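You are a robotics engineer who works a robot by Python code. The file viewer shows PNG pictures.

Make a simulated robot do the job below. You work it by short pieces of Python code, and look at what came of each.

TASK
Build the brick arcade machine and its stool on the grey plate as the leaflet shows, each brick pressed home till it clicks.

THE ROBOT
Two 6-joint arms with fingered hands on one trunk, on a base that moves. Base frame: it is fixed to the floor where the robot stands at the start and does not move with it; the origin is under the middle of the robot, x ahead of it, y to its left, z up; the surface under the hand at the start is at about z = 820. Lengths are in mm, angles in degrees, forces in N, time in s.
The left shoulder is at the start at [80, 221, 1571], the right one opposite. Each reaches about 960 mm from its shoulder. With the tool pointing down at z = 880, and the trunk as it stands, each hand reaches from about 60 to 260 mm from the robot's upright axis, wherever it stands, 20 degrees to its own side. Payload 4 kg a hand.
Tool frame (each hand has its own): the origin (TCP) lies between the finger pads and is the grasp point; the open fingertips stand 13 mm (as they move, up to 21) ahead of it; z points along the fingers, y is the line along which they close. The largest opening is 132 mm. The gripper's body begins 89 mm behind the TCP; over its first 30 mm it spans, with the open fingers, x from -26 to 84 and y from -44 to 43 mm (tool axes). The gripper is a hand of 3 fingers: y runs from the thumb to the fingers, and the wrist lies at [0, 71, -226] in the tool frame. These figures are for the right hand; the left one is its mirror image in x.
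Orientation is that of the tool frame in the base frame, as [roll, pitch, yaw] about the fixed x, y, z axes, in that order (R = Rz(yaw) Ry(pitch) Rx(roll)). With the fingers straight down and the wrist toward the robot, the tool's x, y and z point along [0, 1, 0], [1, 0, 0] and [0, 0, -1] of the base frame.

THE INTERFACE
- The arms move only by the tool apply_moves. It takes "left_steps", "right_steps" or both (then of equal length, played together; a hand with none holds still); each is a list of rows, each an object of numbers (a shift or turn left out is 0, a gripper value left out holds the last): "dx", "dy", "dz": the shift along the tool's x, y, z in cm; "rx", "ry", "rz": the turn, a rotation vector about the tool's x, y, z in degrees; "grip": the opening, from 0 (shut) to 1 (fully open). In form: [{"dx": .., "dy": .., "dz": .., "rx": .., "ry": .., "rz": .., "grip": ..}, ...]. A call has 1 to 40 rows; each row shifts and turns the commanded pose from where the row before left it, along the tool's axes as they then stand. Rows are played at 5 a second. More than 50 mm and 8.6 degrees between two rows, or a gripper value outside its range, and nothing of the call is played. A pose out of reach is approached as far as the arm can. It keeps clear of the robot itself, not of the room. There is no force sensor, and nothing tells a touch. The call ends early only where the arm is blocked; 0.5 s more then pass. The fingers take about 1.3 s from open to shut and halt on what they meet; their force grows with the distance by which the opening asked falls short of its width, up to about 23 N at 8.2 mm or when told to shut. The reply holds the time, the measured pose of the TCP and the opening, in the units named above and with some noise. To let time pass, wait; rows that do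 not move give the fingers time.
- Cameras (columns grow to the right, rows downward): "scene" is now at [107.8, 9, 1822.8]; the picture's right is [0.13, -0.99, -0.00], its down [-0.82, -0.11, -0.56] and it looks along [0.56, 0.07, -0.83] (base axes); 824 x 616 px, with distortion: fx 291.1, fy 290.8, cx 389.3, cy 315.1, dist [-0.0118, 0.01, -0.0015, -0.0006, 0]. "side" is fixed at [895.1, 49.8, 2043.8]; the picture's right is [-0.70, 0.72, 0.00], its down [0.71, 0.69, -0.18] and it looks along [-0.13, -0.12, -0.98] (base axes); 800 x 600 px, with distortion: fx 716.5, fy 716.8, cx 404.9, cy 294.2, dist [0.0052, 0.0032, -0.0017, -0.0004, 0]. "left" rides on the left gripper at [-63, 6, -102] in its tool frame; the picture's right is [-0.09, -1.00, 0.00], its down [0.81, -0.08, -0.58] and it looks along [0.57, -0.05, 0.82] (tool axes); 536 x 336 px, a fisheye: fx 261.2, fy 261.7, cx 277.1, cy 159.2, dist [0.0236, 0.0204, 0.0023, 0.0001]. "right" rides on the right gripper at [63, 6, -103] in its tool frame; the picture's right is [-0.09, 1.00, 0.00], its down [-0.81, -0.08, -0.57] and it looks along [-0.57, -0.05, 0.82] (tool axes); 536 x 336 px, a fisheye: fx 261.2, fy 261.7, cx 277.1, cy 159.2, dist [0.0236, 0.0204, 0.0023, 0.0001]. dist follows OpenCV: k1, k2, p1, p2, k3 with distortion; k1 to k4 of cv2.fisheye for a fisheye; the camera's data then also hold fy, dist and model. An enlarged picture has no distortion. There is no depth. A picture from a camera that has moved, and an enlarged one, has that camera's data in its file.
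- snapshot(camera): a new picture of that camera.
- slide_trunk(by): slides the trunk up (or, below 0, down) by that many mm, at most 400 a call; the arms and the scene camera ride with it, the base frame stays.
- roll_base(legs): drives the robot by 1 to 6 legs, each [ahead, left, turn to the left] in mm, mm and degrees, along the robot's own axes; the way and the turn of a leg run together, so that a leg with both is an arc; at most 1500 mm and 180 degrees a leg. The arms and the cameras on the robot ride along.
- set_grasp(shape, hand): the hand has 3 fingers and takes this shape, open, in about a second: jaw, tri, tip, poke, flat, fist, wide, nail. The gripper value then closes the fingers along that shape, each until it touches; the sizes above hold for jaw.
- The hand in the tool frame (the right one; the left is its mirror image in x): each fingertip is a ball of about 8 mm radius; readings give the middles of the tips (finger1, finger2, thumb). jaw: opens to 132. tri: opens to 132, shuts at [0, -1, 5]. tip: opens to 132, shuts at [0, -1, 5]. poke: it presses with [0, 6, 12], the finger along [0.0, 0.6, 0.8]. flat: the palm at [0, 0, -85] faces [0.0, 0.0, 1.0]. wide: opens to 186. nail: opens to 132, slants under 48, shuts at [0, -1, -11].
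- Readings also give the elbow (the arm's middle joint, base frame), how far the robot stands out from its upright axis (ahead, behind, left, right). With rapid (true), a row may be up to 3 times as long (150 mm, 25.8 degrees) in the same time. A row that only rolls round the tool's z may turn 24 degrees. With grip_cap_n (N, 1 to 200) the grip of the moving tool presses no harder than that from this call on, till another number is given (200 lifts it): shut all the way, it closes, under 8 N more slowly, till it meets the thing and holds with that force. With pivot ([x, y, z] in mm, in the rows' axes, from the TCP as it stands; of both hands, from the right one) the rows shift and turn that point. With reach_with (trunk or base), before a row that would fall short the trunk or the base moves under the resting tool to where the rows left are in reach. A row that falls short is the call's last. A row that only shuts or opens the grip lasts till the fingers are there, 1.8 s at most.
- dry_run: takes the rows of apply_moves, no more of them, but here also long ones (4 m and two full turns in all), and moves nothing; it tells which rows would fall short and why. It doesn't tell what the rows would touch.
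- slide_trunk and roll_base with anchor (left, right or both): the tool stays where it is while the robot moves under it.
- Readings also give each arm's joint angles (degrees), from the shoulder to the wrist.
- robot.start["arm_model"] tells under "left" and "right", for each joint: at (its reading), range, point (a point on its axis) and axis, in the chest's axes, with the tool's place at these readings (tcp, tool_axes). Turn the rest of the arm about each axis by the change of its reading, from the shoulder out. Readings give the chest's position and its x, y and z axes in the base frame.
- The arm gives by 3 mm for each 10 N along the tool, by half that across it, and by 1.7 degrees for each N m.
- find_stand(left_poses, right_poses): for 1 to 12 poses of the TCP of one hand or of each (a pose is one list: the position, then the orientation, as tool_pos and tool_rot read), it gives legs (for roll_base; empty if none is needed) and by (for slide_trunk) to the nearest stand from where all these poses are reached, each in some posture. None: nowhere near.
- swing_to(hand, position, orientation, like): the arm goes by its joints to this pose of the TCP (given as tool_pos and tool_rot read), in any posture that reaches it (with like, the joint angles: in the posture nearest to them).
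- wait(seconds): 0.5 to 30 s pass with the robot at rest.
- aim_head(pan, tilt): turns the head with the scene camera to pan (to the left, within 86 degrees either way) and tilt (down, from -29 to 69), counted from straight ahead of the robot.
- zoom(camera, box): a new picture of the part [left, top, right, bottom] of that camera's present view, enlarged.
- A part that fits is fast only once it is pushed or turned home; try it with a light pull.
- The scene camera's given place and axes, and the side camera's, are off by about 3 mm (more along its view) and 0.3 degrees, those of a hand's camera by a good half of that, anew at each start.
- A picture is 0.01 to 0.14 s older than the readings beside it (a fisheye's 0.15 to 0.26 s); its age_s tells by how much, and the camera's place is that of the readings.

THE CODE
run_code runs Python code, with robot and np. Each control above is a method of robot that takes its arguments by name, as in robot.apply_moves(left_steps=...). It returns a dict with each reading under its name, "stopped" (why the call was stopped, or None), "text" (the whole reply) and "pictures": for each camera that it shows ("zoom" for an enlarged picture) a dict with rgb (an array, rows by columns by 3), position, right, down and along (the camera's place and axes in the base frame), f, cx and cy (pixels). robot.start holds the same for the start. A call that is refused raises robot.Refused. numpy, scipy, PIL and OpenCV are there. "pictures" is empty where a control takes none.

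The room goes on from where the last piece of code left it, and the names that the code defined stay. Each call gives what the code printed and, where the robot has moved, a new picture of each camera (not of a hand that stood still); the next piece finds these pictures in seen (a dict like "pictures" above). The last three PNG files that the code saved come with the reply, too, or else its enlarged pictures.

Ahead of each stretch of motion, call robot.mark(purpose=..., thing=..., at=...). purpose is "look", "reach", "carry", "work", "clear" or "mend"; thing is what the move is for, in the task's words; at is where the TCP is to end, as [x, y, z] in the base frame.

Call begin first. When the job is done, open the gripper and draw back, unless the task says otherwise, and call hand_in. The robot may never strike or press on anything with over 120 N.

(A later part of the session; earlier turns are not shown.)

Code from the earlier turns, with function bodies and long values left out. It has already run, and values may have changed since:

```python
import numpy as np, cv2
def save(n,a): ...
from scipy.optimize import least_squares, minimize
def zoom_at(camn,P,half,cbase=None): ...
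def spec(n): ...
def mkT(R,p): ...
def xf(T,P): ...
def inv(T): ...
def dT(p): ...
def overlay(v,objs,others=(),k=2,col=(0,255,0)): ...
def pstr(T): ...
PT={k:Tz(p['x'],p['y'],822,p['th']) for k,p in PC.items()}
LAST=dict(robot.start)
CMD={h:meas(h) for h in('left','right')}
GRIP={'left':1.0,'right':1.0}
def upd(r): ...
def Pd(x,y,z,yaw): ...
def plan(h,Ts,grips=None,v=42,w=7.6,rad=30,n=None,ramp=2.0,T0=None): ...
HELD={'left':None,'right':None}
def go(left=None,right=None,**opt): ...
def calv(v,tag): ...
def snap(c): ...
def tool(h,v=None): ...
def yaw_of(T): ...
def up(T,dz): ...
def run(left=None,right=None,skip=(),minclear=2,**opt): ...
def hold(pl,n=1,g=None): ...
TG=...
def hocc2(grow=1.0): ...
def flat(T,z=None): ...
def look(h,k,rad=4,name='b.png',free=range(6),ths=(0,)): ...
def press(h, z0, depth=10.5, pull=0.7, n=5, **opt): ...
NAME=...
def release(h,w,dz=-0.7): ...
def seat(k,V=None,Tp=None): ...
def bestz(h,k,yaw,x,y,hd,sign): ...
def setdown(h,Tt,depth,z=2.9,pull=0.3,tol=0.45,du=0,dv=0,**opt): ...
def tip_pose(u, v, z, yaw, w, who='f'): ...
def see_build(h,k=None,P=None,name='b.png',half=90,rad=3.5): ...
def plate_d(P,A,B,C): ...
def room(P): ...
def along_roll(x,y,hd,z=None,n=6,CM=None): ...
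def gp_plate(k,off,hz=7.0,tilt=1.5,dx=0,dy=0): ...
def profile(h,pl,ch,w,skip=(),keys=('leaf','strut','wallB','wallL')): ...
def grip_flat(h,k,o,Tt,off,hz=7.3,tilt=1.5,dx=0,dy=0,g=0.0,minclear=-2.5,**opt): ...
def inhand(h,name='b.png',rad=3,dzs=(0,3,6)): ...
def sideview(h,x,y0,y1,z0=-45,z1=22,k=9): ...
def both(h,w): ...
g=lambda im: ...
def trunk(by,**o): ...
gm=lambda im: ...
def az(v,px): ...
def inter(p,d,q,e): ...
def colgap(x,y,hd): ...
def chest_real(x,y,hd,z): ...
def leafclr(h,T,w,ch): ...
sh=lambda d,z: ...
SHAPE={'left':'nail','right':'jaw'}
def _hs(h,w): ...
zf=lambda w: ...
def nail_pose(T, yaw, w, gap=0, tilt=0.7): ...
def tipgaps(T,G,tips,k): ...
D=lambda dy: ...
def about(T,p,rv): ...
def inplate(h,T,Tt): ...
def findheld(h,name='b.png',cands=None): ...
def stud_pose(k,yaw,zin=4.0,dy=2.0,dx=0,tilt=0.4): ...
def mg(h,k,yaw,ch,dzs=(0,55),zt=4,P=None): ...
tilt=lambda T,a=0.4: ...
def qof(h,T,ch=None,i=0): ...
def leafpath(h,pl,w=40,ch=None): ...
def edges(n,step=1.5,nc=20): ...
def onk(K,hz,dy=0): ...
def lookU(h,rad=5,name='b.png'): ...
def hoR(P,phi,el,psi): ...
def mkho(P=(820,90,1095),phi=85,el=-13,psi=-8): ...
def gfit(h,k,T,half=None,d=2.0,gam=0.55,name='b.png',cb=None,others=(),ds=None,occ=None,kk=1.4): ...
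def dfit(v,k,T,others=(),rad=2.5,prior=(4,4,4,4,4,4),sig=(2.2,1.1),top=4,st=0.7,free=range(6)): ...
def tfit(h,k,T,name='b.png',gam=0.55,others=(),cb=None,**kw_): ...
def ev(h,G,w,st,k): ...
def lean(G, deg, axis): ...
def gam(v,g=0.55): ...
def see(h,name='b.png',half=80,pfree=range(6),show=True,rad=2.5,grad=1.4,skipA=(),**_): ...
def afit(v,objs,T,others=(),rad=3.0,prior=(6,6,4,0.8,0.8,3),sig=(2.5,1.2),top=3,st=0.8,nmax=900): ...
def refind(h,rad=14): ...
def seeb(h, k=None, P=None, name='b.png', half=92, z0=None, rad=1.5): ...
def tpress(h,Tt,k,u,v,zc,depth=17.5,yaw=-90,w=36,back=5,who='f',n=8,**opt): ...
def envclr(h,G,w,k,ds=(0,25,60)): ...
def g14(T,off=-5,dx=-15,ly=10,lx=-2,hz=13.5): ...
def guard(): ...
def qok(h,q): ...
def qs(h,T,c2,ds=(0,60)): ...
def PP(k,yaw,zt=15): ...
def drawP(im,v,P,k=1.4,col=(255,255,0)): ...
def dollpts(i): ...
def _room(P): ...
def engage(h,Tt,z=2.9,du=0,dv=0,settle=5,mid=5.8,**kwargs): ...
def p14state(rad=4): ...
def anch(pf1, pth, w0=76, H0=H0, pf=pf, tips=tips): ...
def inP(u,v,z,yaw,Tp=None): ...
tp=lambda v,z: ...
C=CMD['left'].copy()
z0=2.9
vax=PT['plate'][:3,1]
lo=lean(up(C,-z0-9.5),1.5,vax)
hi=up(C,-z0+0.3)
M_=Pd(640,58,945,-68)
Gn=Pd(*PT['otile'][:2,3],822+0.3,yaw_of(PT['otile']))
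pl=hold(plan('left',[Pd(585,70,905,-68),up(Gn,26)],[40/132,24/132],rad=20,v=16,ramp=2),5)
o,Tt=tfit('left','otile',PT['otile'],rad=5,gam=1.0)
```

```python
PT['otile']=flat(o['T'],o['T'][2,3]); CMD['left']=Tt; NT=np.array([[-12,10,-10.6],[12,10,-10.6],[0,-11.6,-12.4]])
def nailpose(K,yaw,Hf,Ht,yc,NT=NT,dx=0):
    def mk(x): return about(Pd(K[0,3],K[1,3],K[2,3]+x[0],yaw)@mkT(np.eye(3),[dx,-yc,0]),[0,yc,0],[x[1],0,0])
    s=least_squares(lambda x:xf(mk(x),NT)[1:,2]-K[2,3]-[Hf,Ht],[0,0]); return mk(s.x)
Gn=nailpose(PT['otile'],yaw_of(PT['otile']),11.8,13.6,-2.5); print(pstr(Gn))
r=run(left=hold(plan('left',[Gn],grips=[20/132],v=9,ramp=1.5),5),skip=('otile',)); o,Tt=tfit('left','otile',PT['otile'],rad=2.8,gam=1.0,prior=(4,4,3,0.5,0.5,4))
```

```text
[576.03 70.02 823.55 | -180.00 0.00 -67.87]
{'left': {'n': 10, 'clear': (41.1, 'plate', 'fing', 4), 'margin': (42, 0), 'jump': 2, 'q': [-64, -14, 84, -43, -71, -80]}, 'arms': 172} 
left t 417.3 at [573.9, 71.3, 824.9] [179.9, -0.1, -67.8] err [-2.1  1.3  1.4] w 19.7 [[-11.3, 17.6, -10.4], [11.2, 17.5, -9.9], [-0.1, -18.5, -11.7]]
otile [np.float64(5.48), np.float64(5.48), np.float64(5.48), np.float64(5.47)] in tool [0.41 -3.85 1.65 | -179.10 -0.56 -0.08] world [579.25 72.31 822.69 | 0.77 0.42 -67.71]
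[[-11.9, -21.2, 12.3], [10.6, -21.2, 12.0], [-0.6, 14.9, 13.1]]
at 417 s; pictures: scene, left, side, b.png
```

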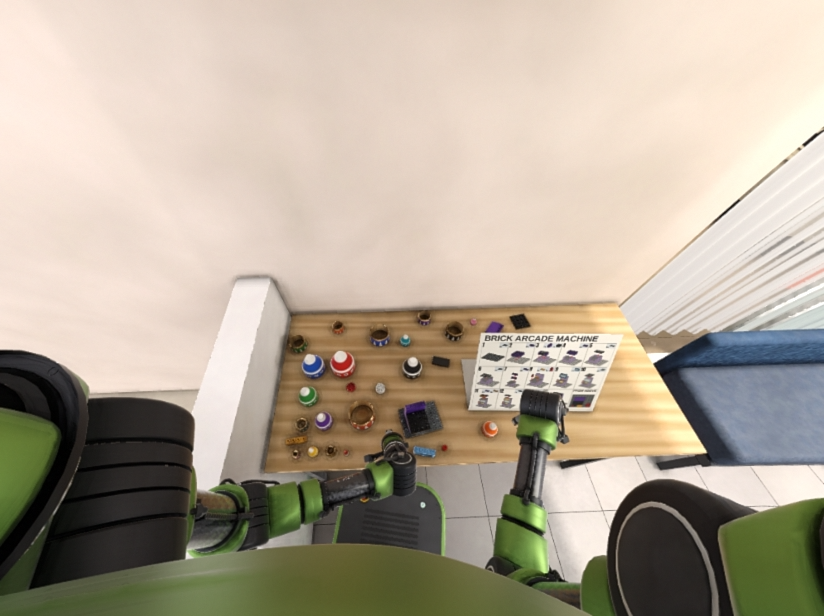

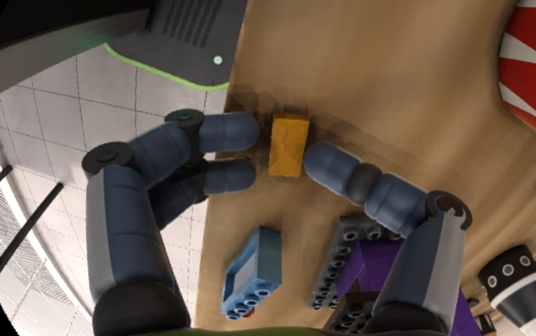

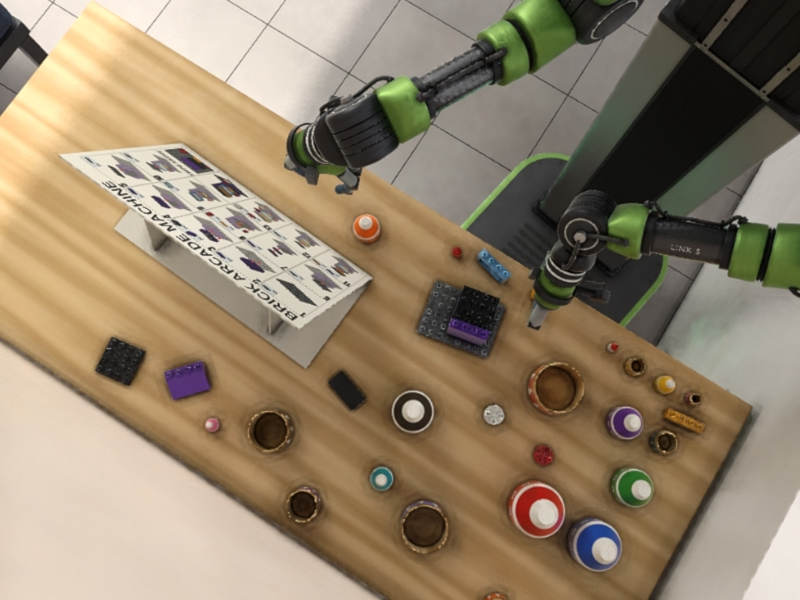

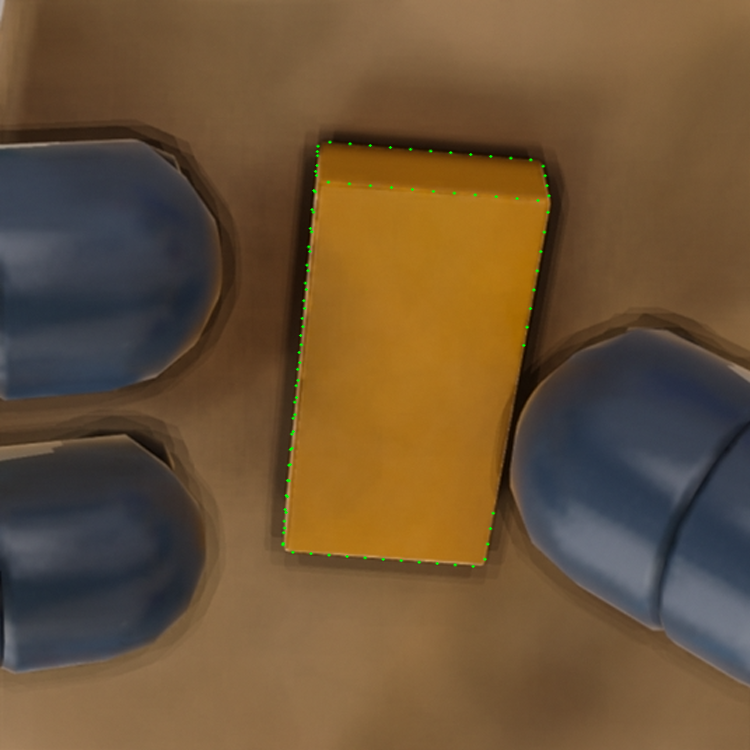

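```python
PT['otile']=flat(o['T'],o['T'][2,3]); CMD['left']=Tt; C=up(Tt@mkT(np.eye(3),[0.4,-1.2,0]),-0.3)
r=go(left=[(C,None),(C,0.0),(C,None)],grip_cap_n=10); o,Tt=tfit('left','otile',PT['otile'],rad=2.8,gam=1.0,prior=(4,4,3,3,1,4))
```

```text
left t 419.1 at [576.3, 71.2, 822.2] [179.9, -0.1, -67.8] err [-0.5 -0.1 -1.8] w 0.0 [[-12.3, 4.4, -11.8], [11.7, 4.9, -12.0], [0.4, -6.4, -14.2]]
otile [np.float64(3.72), np.float64(3.7), np.float64(2.26), np.float64(2.26)] in tool [0.60 2.89 1.21 | 179.15 -0.34 -0.23] world [574.62 69.28 822.28 | -1.00 0.26 -67.55]
[[-13.0, -1.7, 12.9], [11.0, -2.3, 13.2], [-0.3, 9.1, 15.5]]
at 419 s; pictures: scene, left, side, b.png
```

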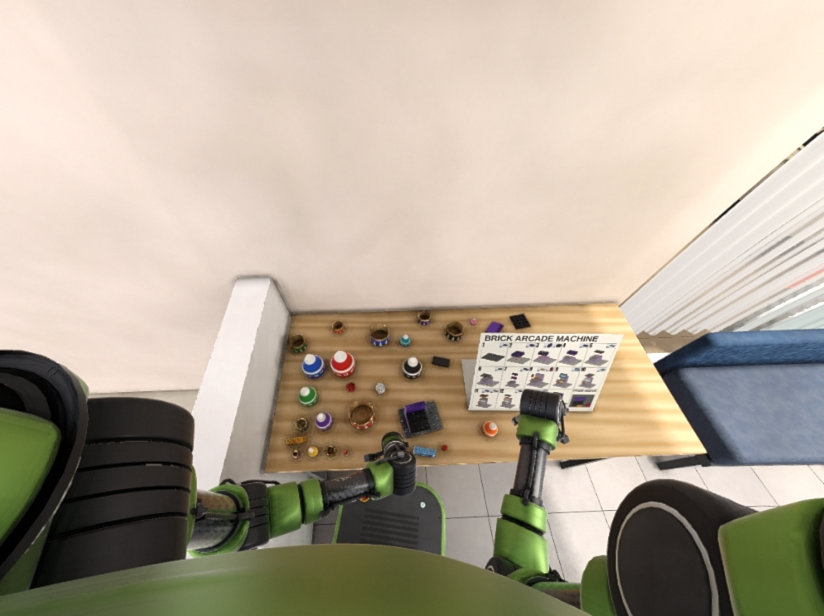

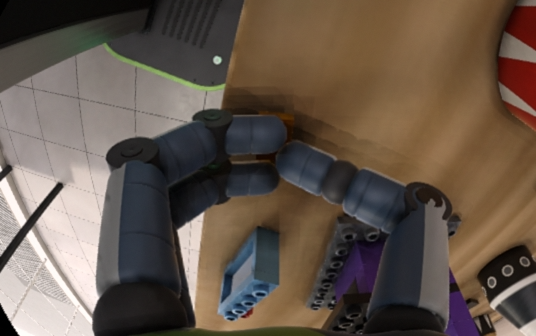

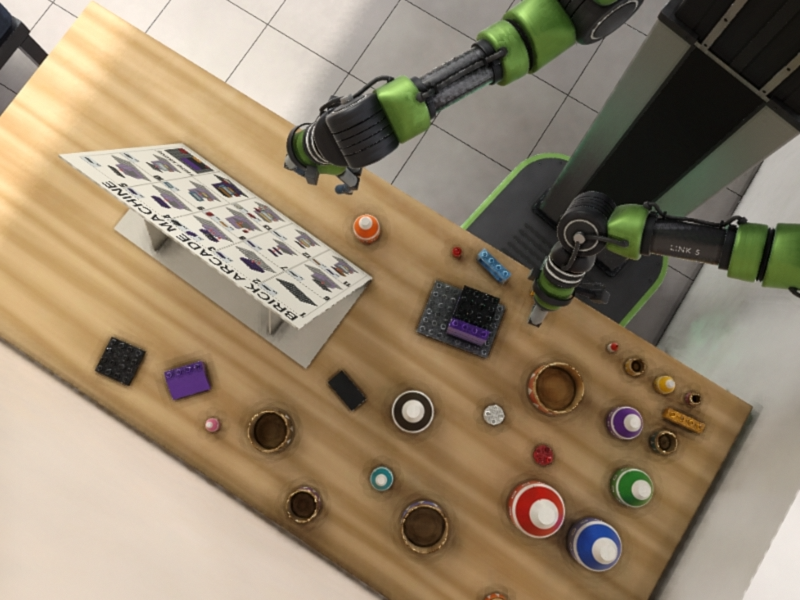

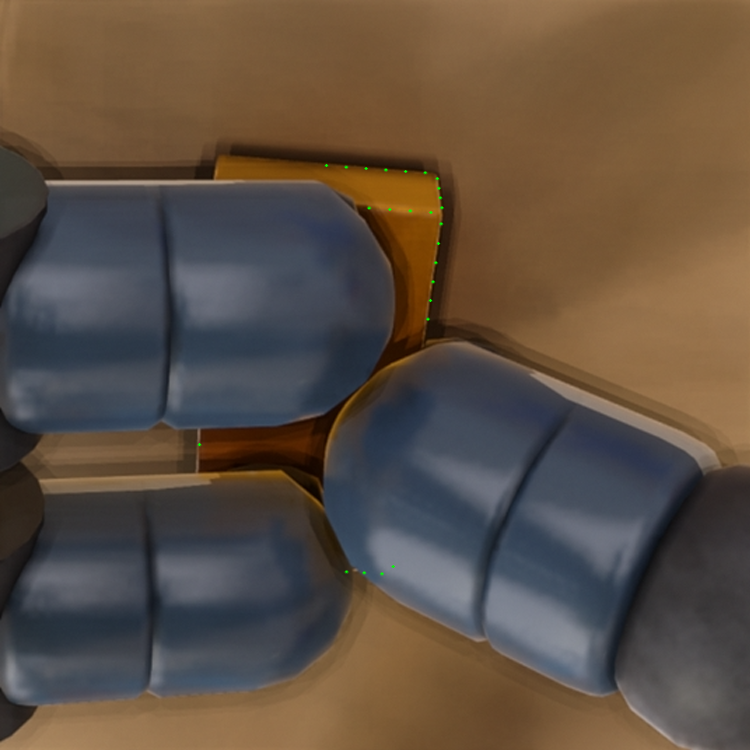

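```python
PT['otile']=flat(o['T'],o['T'][2,3]); CMD['left']=Tt; C=up(Tt@mkT(np.eye(3),[0.4,4.8,0]),-1.3)
r=go(left=[(up(Tt,0.5),17/132),(C,None),(C,None),(C,None),(C,None),(C,None)]); o,Tt=tfit('left','otile',PT['otile'],rad=2.8,gam=1.0,prior=(4,4,3,0.5,0.5,4))
```

```text
left t 421.0 at [572.8, 68.3, 821.1] [179.9, -0.1, -67.8] err [ 0.  -0.4 -1.1] w 17.0 [[-12.2, 15.9, -11.1], [12.0, 16.0, -10.6], [0.0, -16.9, -12.3]]
otile [np.float64(5.04), np.float64(5.04), np.float64(5.04), np.float64(5.04)] in tool [0.13 -1.35 -0.13 | -179.73 -0.13 0.18] world [574.83 69.57 823.37 | 0.21 -0.01 -67.96]
[[-12.3, -17.2, 11.0], [11.9, -17.3, 10.6], [-0.2, 15.6, 12.1]]
at 421 s; pictures: scene, left, side, b.png
```

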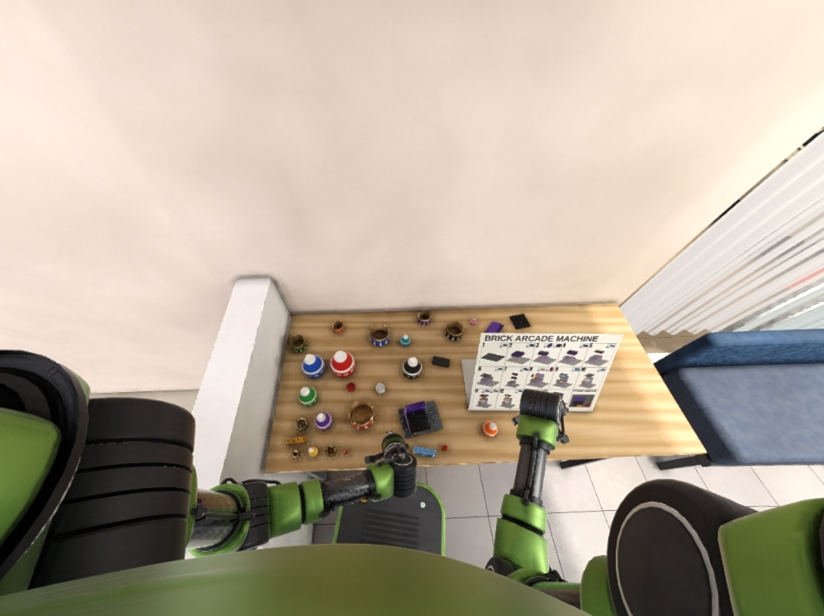

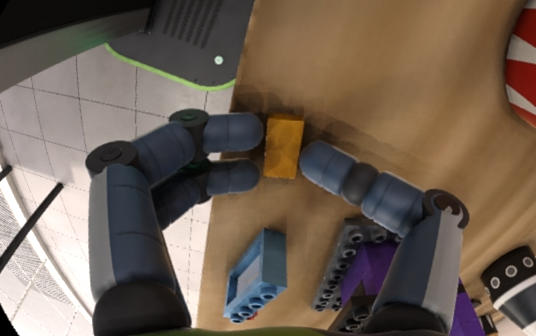

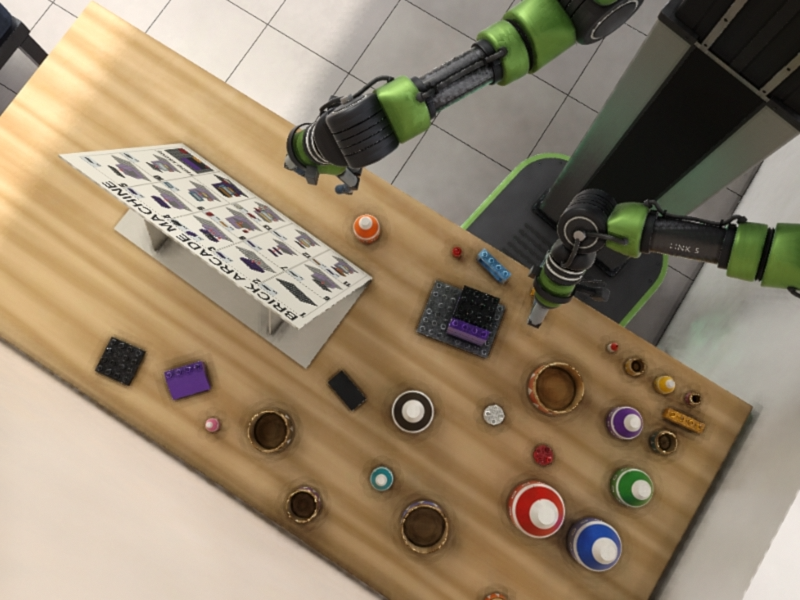

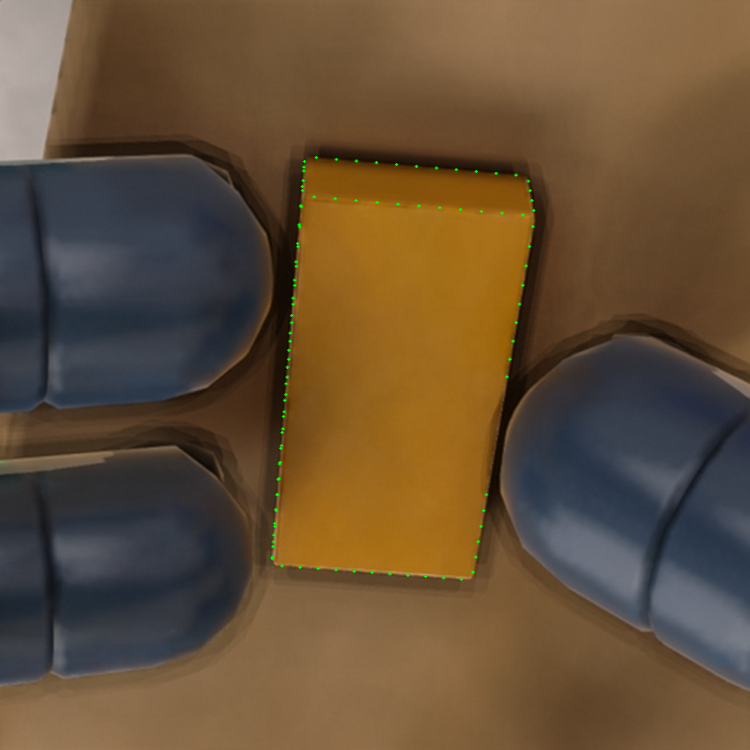

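```python
PT['otile']=flat(o['T'],o['T'][2,3]); C=CMD['left']
r=go(left=[(C,0.0),(C,None)],grip_cap_n=10); o,Tt=tfit('left','otile',PT['otile'],rad=2.8,gam=1.0,prior=(4,4,3,3,1,4))
```

```text
left t 422.4 at [572.5, 68.0, 822.3] [179.9, -0.1, -67.8] err [-0.3 -0.7  0.1] w 5.4 [[-12.1, 11.3, -9.3], [12.0, 11.1, -10.4], [0.1, -12.6, -12.2]]
otile [np.float64(4.58), np.float64(4.57), np.float64(4.57), np.float64(3.93)] in tool [-0.34 -1.86 -0.34 | -179.26 -1.35 0.00] world [575.92 69.92 822.84 | 0.63 1.25 -67.81]
[[-12.0, -13.0, 8.8], [12.1, -12.8, 10.5], [0.2, 10.9, 11.7]]
at 422 s; pictures: scene, left, side, b.png
```

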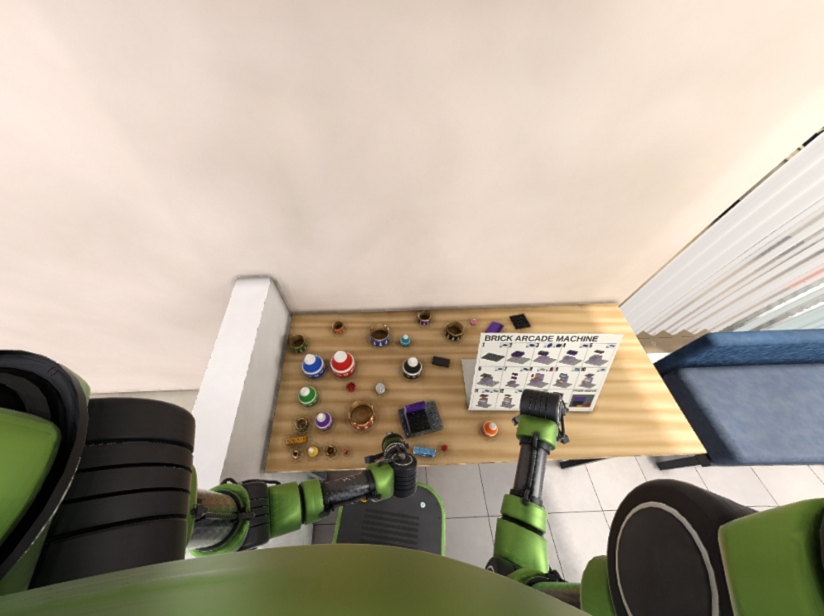

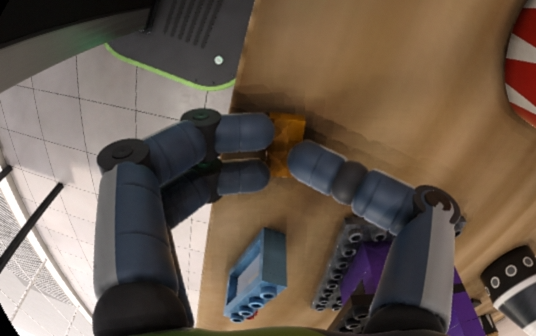

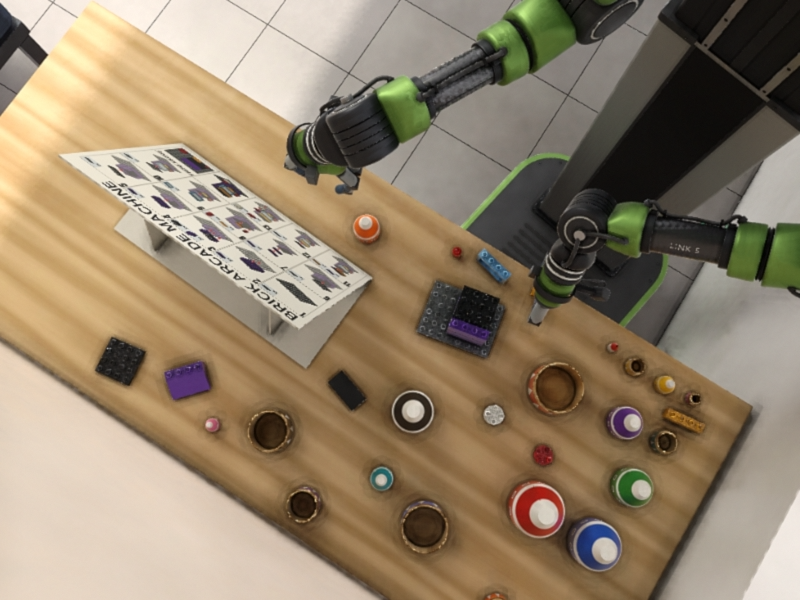

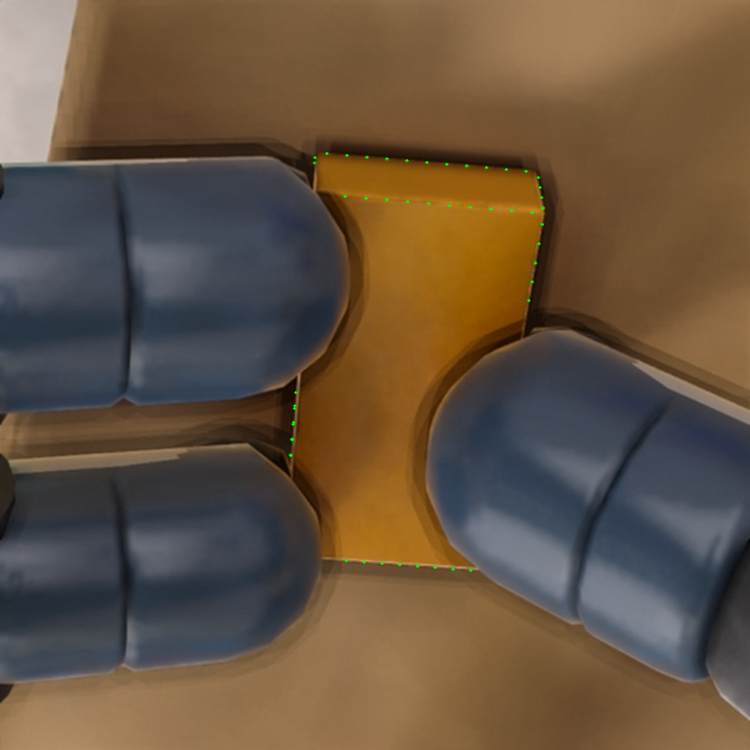

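```python
PT['otile']=flat(o['T'],o['T'][2,3]); C1_=about(C,[0,6,-3],[3.5,0,0])
robot.mark(purpose='carry',thing=NAME['otile'],at=xf(PT['plate'],TG['otile'][:3]).round().tolist())
r=go(left=[(about(C,[0,6,-3],[1.7,0,0]),None),(C1_,None),(C1_,None),(C1_,None)]); o,Tt=tfit('left','otile',PT['otile'],rad=2.1,gam=1.0,prior=(4,4,3,4,1,4),name='a.png')
HELD['left']=('otile',inv(Tt)@o['T'])
r=go(left=[(up(C1_,2),None),(up(C1_,5),None),(up(C1_,5),None)])
def heldfit(h,name='b.png',gam_=1.0):
    k,G=HELD[h]; cb=snap(h); Tt=tool(h,cb); T0_=Tt@G; c=xf(T0_,[0,0,3]); half=max(44,1.4*cb['f']*(np.hypot(*spec(k)[:2])*8+3)/np.linalg.norm(c-cb['position'])); v=gam(calv(zoom_at(h,c,half,cb),h),gam_); v['occ']=hocc2(0); out=[]
    for T in[T0_,up(T0_,-1.5),about(T0_,[0,-spec(k)[1]*8,4],[-8,0,0]),about(T0_,[0,spec(k)[1]*8,4],[8,0,0])]+([flat(T0_,PT[k][2,3])] if k in PT else []):
        T1,s=dfit(v,k,T,rad=1.4,top=2,prior=(3,3,3,10,3,4)); out.append((s[0],T1)); print('  ',s[0],pstr(inv(Tt)@T1),'z',T1[2,3].round(1))
    T1=max(out,key=lambda a:a[0])[1]; print('world',pstr(T1),inplate(h,T1,Tt).tolist()); save(name,overlay(v,[(k,T1)],k=1.4)); return T1,Tt
T1,Tt=heldfit('left')
```

```text
left t 423.8 at [573.7, 69.0, 821.8] [-176.4, 0.1, -68.0] err [ 0.8  0.2 -0.8] w 0.0 [[-11.9, 4.6, -12.0], [11.6, 3.6, -12.0], [-0.1, -4.4, -15.4]]
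otile [np.float64(4.02), np.float64(4.0), np.float64(4.0), np.float64(4.0)] in tool [-2.97 -3.03 -5.34 | 176.24 -0.09 -0.43] world [575.11 72.39 827.11 | -0.10 0.16 -67.44]
[[-9.0, -8.0, 6.1], [14.5, -7.2, 6.2], [2.9, 0.7, 10.1]]
left t 424.6 at [572.6, 68.8, 826.4] [-176.4, 0.2, -68.1] err [-0.3 -0.  -1.2] w 0.0 [[-11.6, 3.1, -12.1], [11.7, 2.4, -12.1], [0.4, -3.9, -14.4]]
   3.78 [-3.97 -2.94 -5.30 | 176.05 0.21 0.59] z 832.4
   3.79 [-4.30 -3.25 -5.97 | 178.84 0.31 -0.61] z 833.1
   3.76 [-3.98 -2.91 -5.44 | 175.80 0.85 0.61] z 832.5
   3.95 [-4.22 -3.43 -5.81 | -179.95 0.26 -1.07] z 832.9
   3.1 [-1.59 -4.25 0.72 | 175.40 10.72 1.31] z 826.5
world [573.77 73.95 832.93 | 3.67 -0.16 -66.83] [[-7.5, -6.4, 6.3], [15.8, -6.1, 6.2], [4.7, 0.4, 8.6]]
at 425 s; pictures: scene, left, side, a.png, b.png
```

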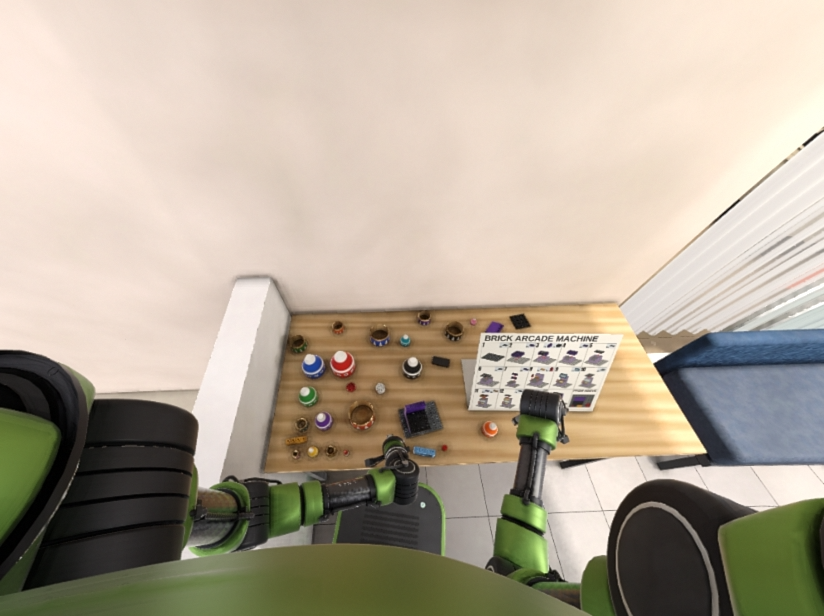

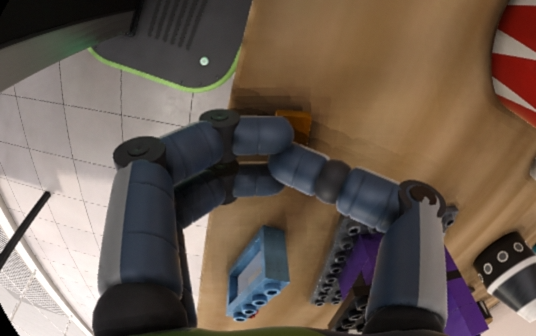

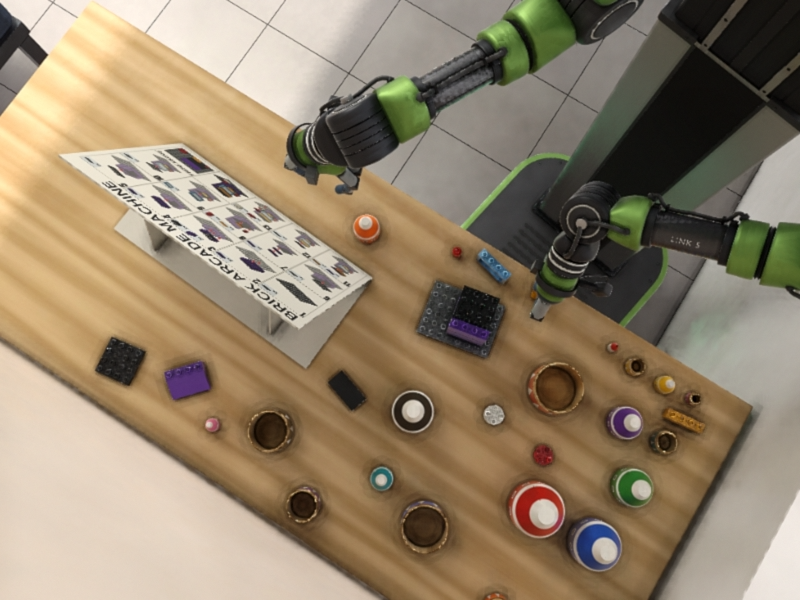

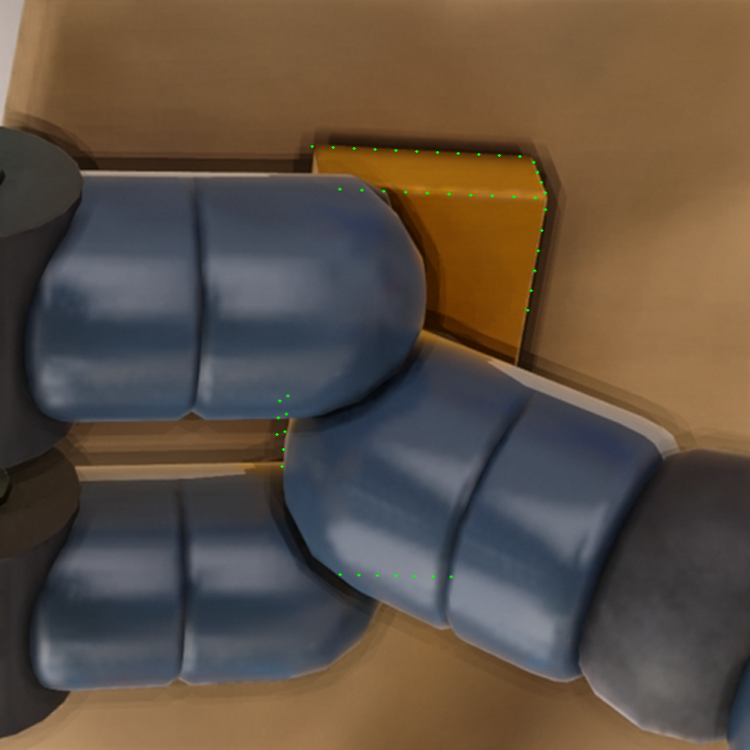

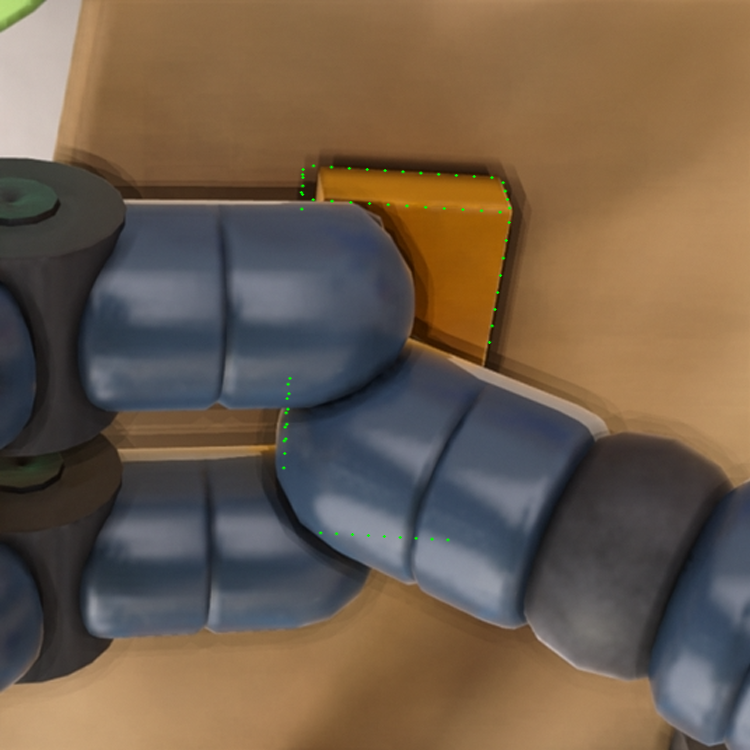

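```python
import inspect
HELD['left']=None
print(HELD,GRIP,SHAPE)
print({k:PT[k] for k in PT})
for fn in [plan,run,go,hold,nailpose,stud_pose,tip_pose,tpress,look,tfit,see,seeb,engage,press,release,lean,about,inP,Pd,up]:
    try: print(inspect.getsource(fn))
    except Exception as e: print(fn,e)
```

```text
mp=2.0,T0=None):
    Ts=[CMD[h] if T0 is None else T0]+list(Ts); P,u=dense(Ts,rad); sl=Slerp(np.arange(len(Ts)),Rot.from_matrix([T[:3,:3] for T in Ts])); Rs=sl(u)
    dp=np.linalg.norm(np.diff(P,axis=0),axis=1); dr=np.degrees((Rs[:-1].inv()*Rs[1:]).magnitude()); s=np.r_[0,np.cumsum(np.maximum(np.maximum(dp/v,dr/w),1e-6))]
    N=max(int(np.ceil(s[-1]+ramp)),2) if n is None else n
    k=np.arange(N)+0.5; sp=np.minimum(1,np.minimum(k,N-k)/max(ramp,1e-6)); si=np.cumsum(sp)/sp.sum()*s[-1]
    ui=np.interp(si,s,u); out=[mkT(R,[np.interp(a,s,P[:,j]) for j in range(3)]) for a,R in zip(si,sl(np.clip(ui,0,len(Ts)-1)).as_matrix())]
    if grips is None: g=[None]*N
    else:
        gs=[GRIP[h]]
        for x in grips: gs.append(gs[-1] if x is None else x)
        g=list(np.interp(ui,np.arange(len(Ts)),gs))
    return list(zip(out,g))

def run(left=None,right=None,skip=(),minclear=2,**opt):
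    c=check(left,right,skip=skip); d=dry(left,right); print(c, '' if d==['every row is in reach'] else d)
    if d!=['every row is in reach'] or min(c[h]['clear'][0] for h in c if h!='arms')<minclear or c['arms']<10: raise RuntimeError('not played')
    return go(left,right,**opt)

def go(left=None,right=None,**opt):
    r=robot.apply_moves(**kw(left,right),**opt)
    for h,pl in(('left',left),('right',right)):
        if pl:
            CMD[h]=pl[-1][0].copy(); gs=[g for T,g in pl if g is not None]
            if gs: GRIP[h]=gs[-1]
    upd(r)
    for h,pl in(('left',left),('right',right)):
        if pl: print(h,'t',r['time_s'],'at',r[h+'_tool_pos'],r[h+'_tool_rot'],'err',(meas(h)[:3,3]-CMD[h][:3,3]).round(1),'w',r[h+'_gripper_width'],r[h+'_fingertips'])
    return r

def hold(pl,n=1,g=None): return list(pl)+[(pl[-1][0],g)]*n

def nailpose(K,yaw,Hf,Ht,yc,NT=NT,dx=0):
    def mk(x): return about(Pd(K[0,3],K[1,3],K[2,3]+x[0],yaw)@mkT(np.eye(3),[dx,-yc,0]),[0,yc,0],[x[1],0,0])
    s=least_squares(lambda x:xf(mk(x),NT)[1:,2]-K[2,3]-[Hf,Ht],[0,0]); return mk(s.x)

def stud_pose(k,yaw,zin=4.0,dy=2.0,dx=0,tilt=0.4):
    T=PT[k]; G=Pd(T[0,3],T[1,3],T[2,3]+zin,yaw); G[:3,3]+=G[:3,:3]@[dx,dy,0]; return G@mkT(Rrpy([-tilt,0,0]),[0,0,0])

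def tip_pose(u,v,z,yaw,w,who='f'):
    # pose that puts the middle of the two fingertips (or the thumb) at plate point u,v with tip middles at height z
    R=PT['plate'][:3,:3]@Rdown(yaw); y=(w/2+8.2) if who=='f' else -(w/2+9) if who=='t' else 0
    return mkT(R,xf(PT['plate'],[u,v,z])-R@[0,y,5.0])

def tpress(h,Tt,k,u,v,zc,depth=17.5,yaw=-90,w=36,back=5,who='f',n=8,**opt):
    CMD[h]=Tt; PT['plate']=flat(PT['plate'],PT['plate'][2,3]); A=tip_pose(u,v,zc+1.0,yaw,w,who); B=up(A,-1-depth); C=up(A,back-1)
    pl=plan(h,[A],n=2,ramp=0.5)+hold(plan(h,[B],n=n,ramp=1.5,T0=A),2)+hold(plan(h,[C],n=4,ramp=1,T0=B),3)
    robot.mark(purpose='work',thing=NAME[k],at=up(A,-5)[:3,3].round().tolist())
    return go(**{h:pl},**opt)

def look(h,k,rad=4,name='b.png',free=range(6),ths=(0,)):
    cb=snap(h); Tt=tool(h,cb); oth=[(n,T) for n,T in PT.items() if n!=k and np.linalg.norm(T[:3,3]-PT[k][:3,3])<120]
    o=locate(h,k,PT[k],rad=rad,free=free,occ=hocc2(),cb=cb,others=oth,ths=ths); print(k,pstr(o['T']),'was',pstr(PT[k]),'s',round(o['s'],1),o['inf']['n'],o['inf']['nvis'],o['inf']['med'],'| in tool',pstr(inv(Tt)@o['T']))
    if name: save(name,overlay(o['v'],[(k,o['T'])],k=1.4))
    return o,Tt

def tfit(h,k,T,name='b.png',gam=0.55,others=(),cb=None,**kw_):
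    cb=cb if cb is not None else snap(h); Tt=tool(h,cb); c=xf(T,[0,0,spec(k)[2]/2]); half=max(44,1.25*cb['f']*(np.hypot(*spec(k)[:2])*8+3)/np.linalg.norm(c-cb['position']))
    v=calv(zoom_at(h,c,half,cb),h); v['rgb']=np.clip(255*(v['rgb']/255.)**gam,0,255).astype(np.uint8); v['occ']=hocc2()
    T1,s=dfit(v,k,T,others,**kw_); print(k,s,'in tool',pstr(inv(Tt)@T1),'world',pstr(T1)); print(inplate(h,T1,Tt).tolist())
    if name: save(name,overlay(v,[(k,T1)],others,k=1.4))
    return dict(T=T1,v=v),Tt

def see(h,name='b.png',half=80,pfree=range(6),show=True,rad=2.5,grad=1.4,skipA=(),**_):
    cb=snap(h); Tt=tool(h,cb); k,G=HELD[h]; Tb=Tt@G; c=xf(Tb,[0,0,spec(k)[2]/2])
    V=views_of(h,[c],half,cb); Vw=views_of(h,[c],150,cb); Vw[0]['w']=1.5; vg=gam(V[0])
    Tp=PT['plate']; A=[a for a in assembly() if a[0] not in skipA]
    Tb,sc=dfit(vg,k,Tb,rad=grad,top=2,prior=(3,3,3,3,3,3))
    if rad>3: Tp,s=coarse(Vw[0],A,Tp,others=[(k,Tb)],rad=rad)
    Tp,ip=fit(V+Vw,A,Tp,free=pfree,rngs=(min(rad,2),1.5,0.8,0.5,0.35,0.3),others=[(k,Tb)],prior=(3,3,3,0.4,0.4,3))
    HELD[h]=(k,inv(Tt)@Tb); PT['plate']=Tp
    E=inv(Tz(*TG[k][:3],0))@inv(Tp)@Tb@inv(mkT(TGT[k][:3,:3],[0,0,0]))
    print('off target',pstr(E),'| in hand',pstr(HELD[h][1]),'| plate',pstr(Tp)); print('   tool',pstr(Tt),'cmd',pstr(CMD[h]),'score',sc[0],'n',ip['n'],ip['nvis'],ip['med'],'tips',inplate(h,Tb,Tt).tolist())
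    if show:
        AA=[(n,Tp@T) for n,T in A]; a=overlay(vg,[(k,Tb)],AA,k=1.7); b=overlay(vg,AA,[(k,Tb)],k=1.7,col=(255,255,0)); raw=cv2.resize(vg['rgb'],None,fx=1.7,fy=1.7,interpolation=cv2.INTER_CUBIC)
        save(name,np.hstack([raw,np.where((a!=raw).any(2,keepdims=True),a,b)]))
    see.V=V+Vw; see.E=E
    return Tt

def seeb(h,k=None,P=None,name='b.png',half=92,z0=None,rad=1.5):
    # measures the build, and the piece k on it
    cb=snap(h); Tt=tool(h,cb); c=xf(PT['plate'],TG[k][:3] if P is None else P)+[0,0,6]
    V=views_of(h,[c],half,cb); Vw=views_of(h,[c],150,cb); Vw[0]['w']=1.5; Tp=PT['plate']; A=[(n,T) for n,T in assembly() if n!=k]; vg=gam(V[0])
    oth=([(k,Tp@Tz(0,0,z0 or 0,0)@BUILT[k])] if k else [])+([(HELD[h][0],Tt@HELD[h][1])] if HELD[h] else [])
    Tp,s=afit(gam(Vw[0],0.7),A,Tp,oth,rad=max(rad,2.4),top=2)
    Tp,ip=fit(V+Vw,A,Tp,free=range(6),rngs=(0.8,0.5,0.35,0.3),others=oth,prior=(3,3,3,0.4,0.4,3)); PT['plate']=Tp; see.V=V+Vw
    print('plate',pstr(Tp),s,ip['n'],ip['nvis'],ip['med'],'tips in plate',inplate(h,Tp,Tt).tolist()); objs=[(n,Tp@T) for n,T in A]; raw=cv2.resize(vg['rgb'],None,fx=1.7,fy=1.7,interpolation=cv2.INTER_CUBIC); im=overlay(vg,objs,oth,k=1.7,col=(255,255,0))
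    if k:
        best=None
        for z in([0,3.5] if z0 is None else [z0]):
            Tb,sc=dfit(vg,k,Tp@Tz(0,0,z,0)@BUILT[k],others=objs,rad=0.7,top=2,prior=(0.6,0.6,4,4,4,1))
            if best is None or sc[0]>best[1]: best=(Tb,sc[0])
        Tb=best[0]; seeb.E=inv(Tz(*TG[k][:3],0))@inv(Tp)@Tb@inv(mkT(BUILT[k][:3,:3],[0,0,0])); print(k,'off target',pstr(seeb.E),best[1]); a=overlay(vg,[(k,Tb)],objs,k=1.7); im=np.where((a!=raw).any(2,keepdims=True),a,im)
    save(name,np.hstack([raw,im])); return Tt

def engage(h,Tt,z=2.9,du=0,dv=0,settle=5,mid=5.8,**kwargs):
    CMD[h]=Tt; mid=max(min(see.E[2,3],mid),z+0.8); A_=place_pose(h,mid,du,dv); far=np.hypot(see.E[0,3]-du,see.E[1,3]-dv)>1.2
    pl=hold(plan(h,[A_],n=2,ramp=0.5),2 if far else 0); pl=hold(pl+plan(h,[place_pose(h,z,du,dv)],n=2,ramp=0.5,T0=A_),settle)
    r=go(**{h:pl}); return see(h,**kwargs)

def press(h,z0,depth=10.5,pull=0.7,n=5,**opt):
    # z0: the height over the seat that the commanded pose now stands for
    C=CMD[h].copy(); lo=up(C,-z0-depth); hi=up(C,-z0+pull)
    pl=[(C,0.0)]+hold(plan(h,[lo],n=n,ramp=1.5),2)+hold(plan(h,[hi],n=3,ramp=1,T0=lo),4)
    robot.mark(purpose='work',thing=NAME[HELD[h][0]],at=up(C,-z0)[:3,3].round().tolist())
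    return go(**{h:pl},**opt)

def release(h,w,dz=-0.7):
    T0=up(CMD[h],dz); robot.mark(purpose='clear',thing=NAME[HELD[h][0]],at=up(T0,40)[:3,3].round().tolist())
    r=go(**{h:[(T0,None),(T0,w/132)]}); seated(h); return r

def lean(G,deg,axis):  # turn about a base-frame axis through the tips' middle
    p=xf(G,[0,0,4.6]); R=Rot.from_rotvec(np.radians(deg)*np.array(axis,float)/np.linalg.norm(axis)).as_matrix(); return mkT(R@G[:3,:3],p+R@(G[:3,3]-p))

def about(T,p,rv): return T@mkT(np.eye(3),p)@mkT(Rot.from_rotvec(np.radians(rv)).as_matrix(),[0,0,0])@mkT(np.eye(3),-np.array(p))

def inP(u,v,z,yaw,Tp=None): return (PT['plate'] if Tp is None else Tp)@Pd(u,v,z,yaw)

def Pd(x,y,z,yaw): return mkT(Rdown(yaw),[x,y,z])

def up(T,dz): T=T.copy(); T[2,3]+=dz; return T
at 425 s; pictures: none, as the robot has not moved
```

```python
from PIL import Image
ims=[]
for c in ['scene','side','left']:
    r=robot.snapshot(camera=c); p=r['pictures'][c]
    Image.fromarray(p['rgb']).save(f'/tmp/s_{c}.png')
print(r['text'])
```

```text
taken
at 425 s; pictures: s_scene.png, s_side.png, s_left.png
```

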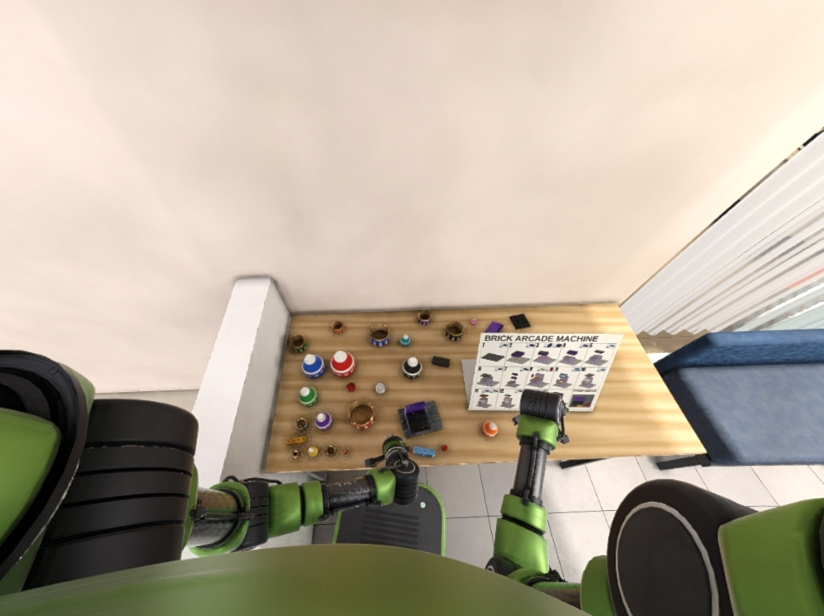

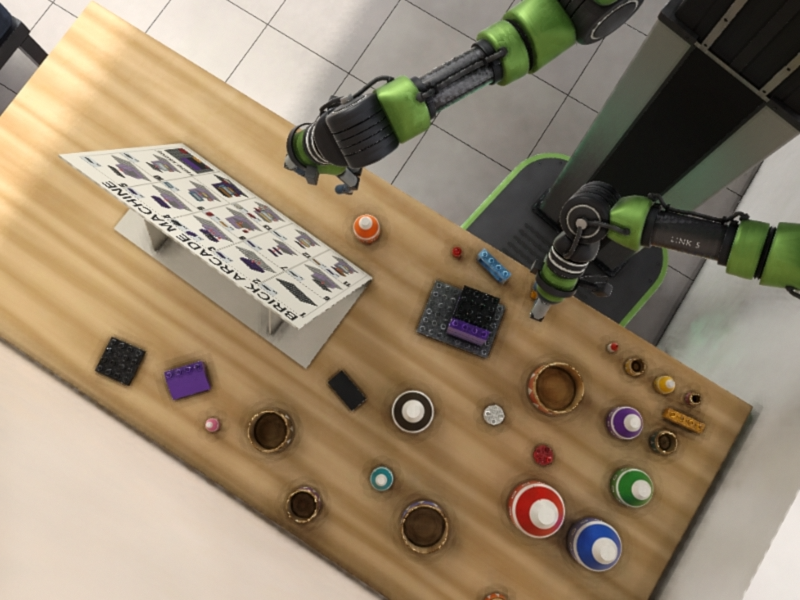

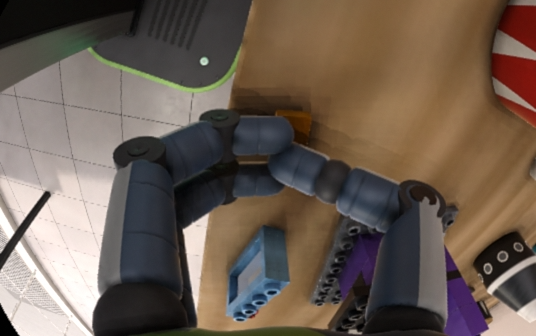

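```python
print(HELD,GRIP,SHAPE)
for k in PT: print(k,pstr(PT[k]), spec(k) if k in TG or k=='plate' else '')
print(TG)
print(NT)
print(LAST['text'] if 'text' in LAST else LAST.keys())
```

```text
{'left': None, 'right': None} {'left': 0.0, 'right': np.float64(0.22727272727272727)} {'left': 'nail', 'right': 'jaw'}
win [600.25 -21.49 822.00 | 0.00 0.00 -90.71] (4, 1, np.float64(37.6768158472372), 'b')
k44 [1157.85 -363.59 822.00 | 0.00 0.00 -69.04] (4, 4, np.float64(6.038618826860602), 'b')
slope [1101.19 -255.02 822.00 | 0.00 0.00 -29.16] (4, 3, np.float64(18.8384079236186), 's')
plate [703.39 1.18 822.00 | 0.00 0.00 -66.99] (8, 6, np.float64(5.919585063374834), 'b')
otile [575.92 69.92 822.84 | 0.00 0.00 -67.81] (2, 1, np.float64(6.038618826860602), 't')
ktile [924.76 -54.22 822.00 | 0.00 0.00 -94.91] (4, 2, np.float64(6.038618826860602), 't')
r11 [623.70 -84.80 822.00 | 0.00 0.00 -137.03] (1, 1, np.float64(18.8384079236186), 'r')
w22 [782.67 150.50 822.00 | 0.00 0.00 -100.23] (2, 2, np.float64(18.8384079236186), 'r')
r22 [773.21 254.80 822.00 | 0.00 0.00 -38.64] (2, 2, np.float64(6.038618826860602), 'r')
o14 [567.02 383.92 822.00 | 0.00 0.00 -71.08] (4, 1, np.float64(18.8384079236186), 'b')
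{'p24R': (-16, -16, 6.4, 0), 'p24L': (-16, 16, 6.4, 0), 'p24F': (-16, 16, 25.6, 0), 'k22': (-16, -16, 25.6, 0), 'p12L': (-40, -16, 25.6, 90), 'p12R': (8, -16, 25.6, 90), 'k24': (-16, 16, 44.8, 0), 'k34': (-16, -24, 44.8, 0), 'p14R': (-16, 24, 51.2, 0), 'p14L': (-16, 24, 70.4, 0), 'otile': (0, -40, 51.2, 0), 'r11': (-40, -40, 51.2, 0), 'win': (-16, -8, 51.2, 0), 'k44': (-16, 0, 89.6, 0), 'slope': (-16, 8, 96, 0), 'o14': (-16, -24, 96, 0), 'ktile': (-16, -16, 115.2, 0), 'w22': (48, -32, 6.4, 0), 'r22': (48, -32, 25.6, 0)}
[[-12.   10.  -10.6]
 [ 12.   10.  -10.6]
 [  0.  -11.6 -12.4]]
time_s: 424.6
left_tool_pos: [572.6, 68.8, 826.4]
left_tool_rot: [-176.4, 0.2, -68.1]
left_gripper_width: 0.0
left_shape: nail
left_fingertips: [[-11.6, 3.1, -12.1], [11.7, 2.4, -12.1], [0.4, -3.9, -14.4]]
left_joint angles: [-69.3, -14.2, 0.0, 83.3, -45.7, -74.8, -75.7]
left_elbow: [378.4, 319.9, 1205.6]
right_tool_pos: [709.2, -302.1, 957.1]
right_tool_rot: [-179.7, -0.2, -148.0]
right_gripper_width: 30.3
right_shape: jaw
right_fingertips: [[11.8, 23.3, 4.7], [-12.4, 22.7, 4.9], [0.6, -23.7, 3.9]]
right_joint angles: [16.2, -17.3, 0.0, 109.2, -29.9, -63.8, -129.9]
right_elbow: [339.5, -157.0, 1211.1]
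left joints allow a turn about the tool's z of: [60.0, -270.0]
trunk travel left (down, up): [-830.0, 10.0]
robot x, y, heading: [324.8, 44.9, 1.7]
stands out: [416.0, 290.0, 350.0, 420.0]
chest position: [325.8, 44.6, 1577.9]
chest axes: [[0.9995, 0.0318, -0.0008], [-0.0318, 0.9995, 0.0003], [0.0008, -0.0003, 1.0]]
head pan, tilt: [7.3, 55.6]
at 425 s; pictures: none, as the robot has not moved
```

```python
a=sideview('right',12,0,50,z0=-25,z1=22,k=12); b=sideview('right',0,-50,0,z0=-25,z1=22,k=12)
save('a.png',np.hstack([b,a]))
z=robot.zoom(camera='left',box=[200,80,340,220])['pictures']['zoom']['rgb']
save('b.png',np.clip(255*(z/255.)**0.6,0,255).astype(np.uint8))
z=robot.zoom(camera='right',box=[180,70,380,270])['pictures']['zoom']['rgb']
save('c.png',np.clip(255*(z/255.)**0.6,0,255).astype(np.uint8))
```

```text
at 425 s; pictures: a.png, b.png, c.png
```

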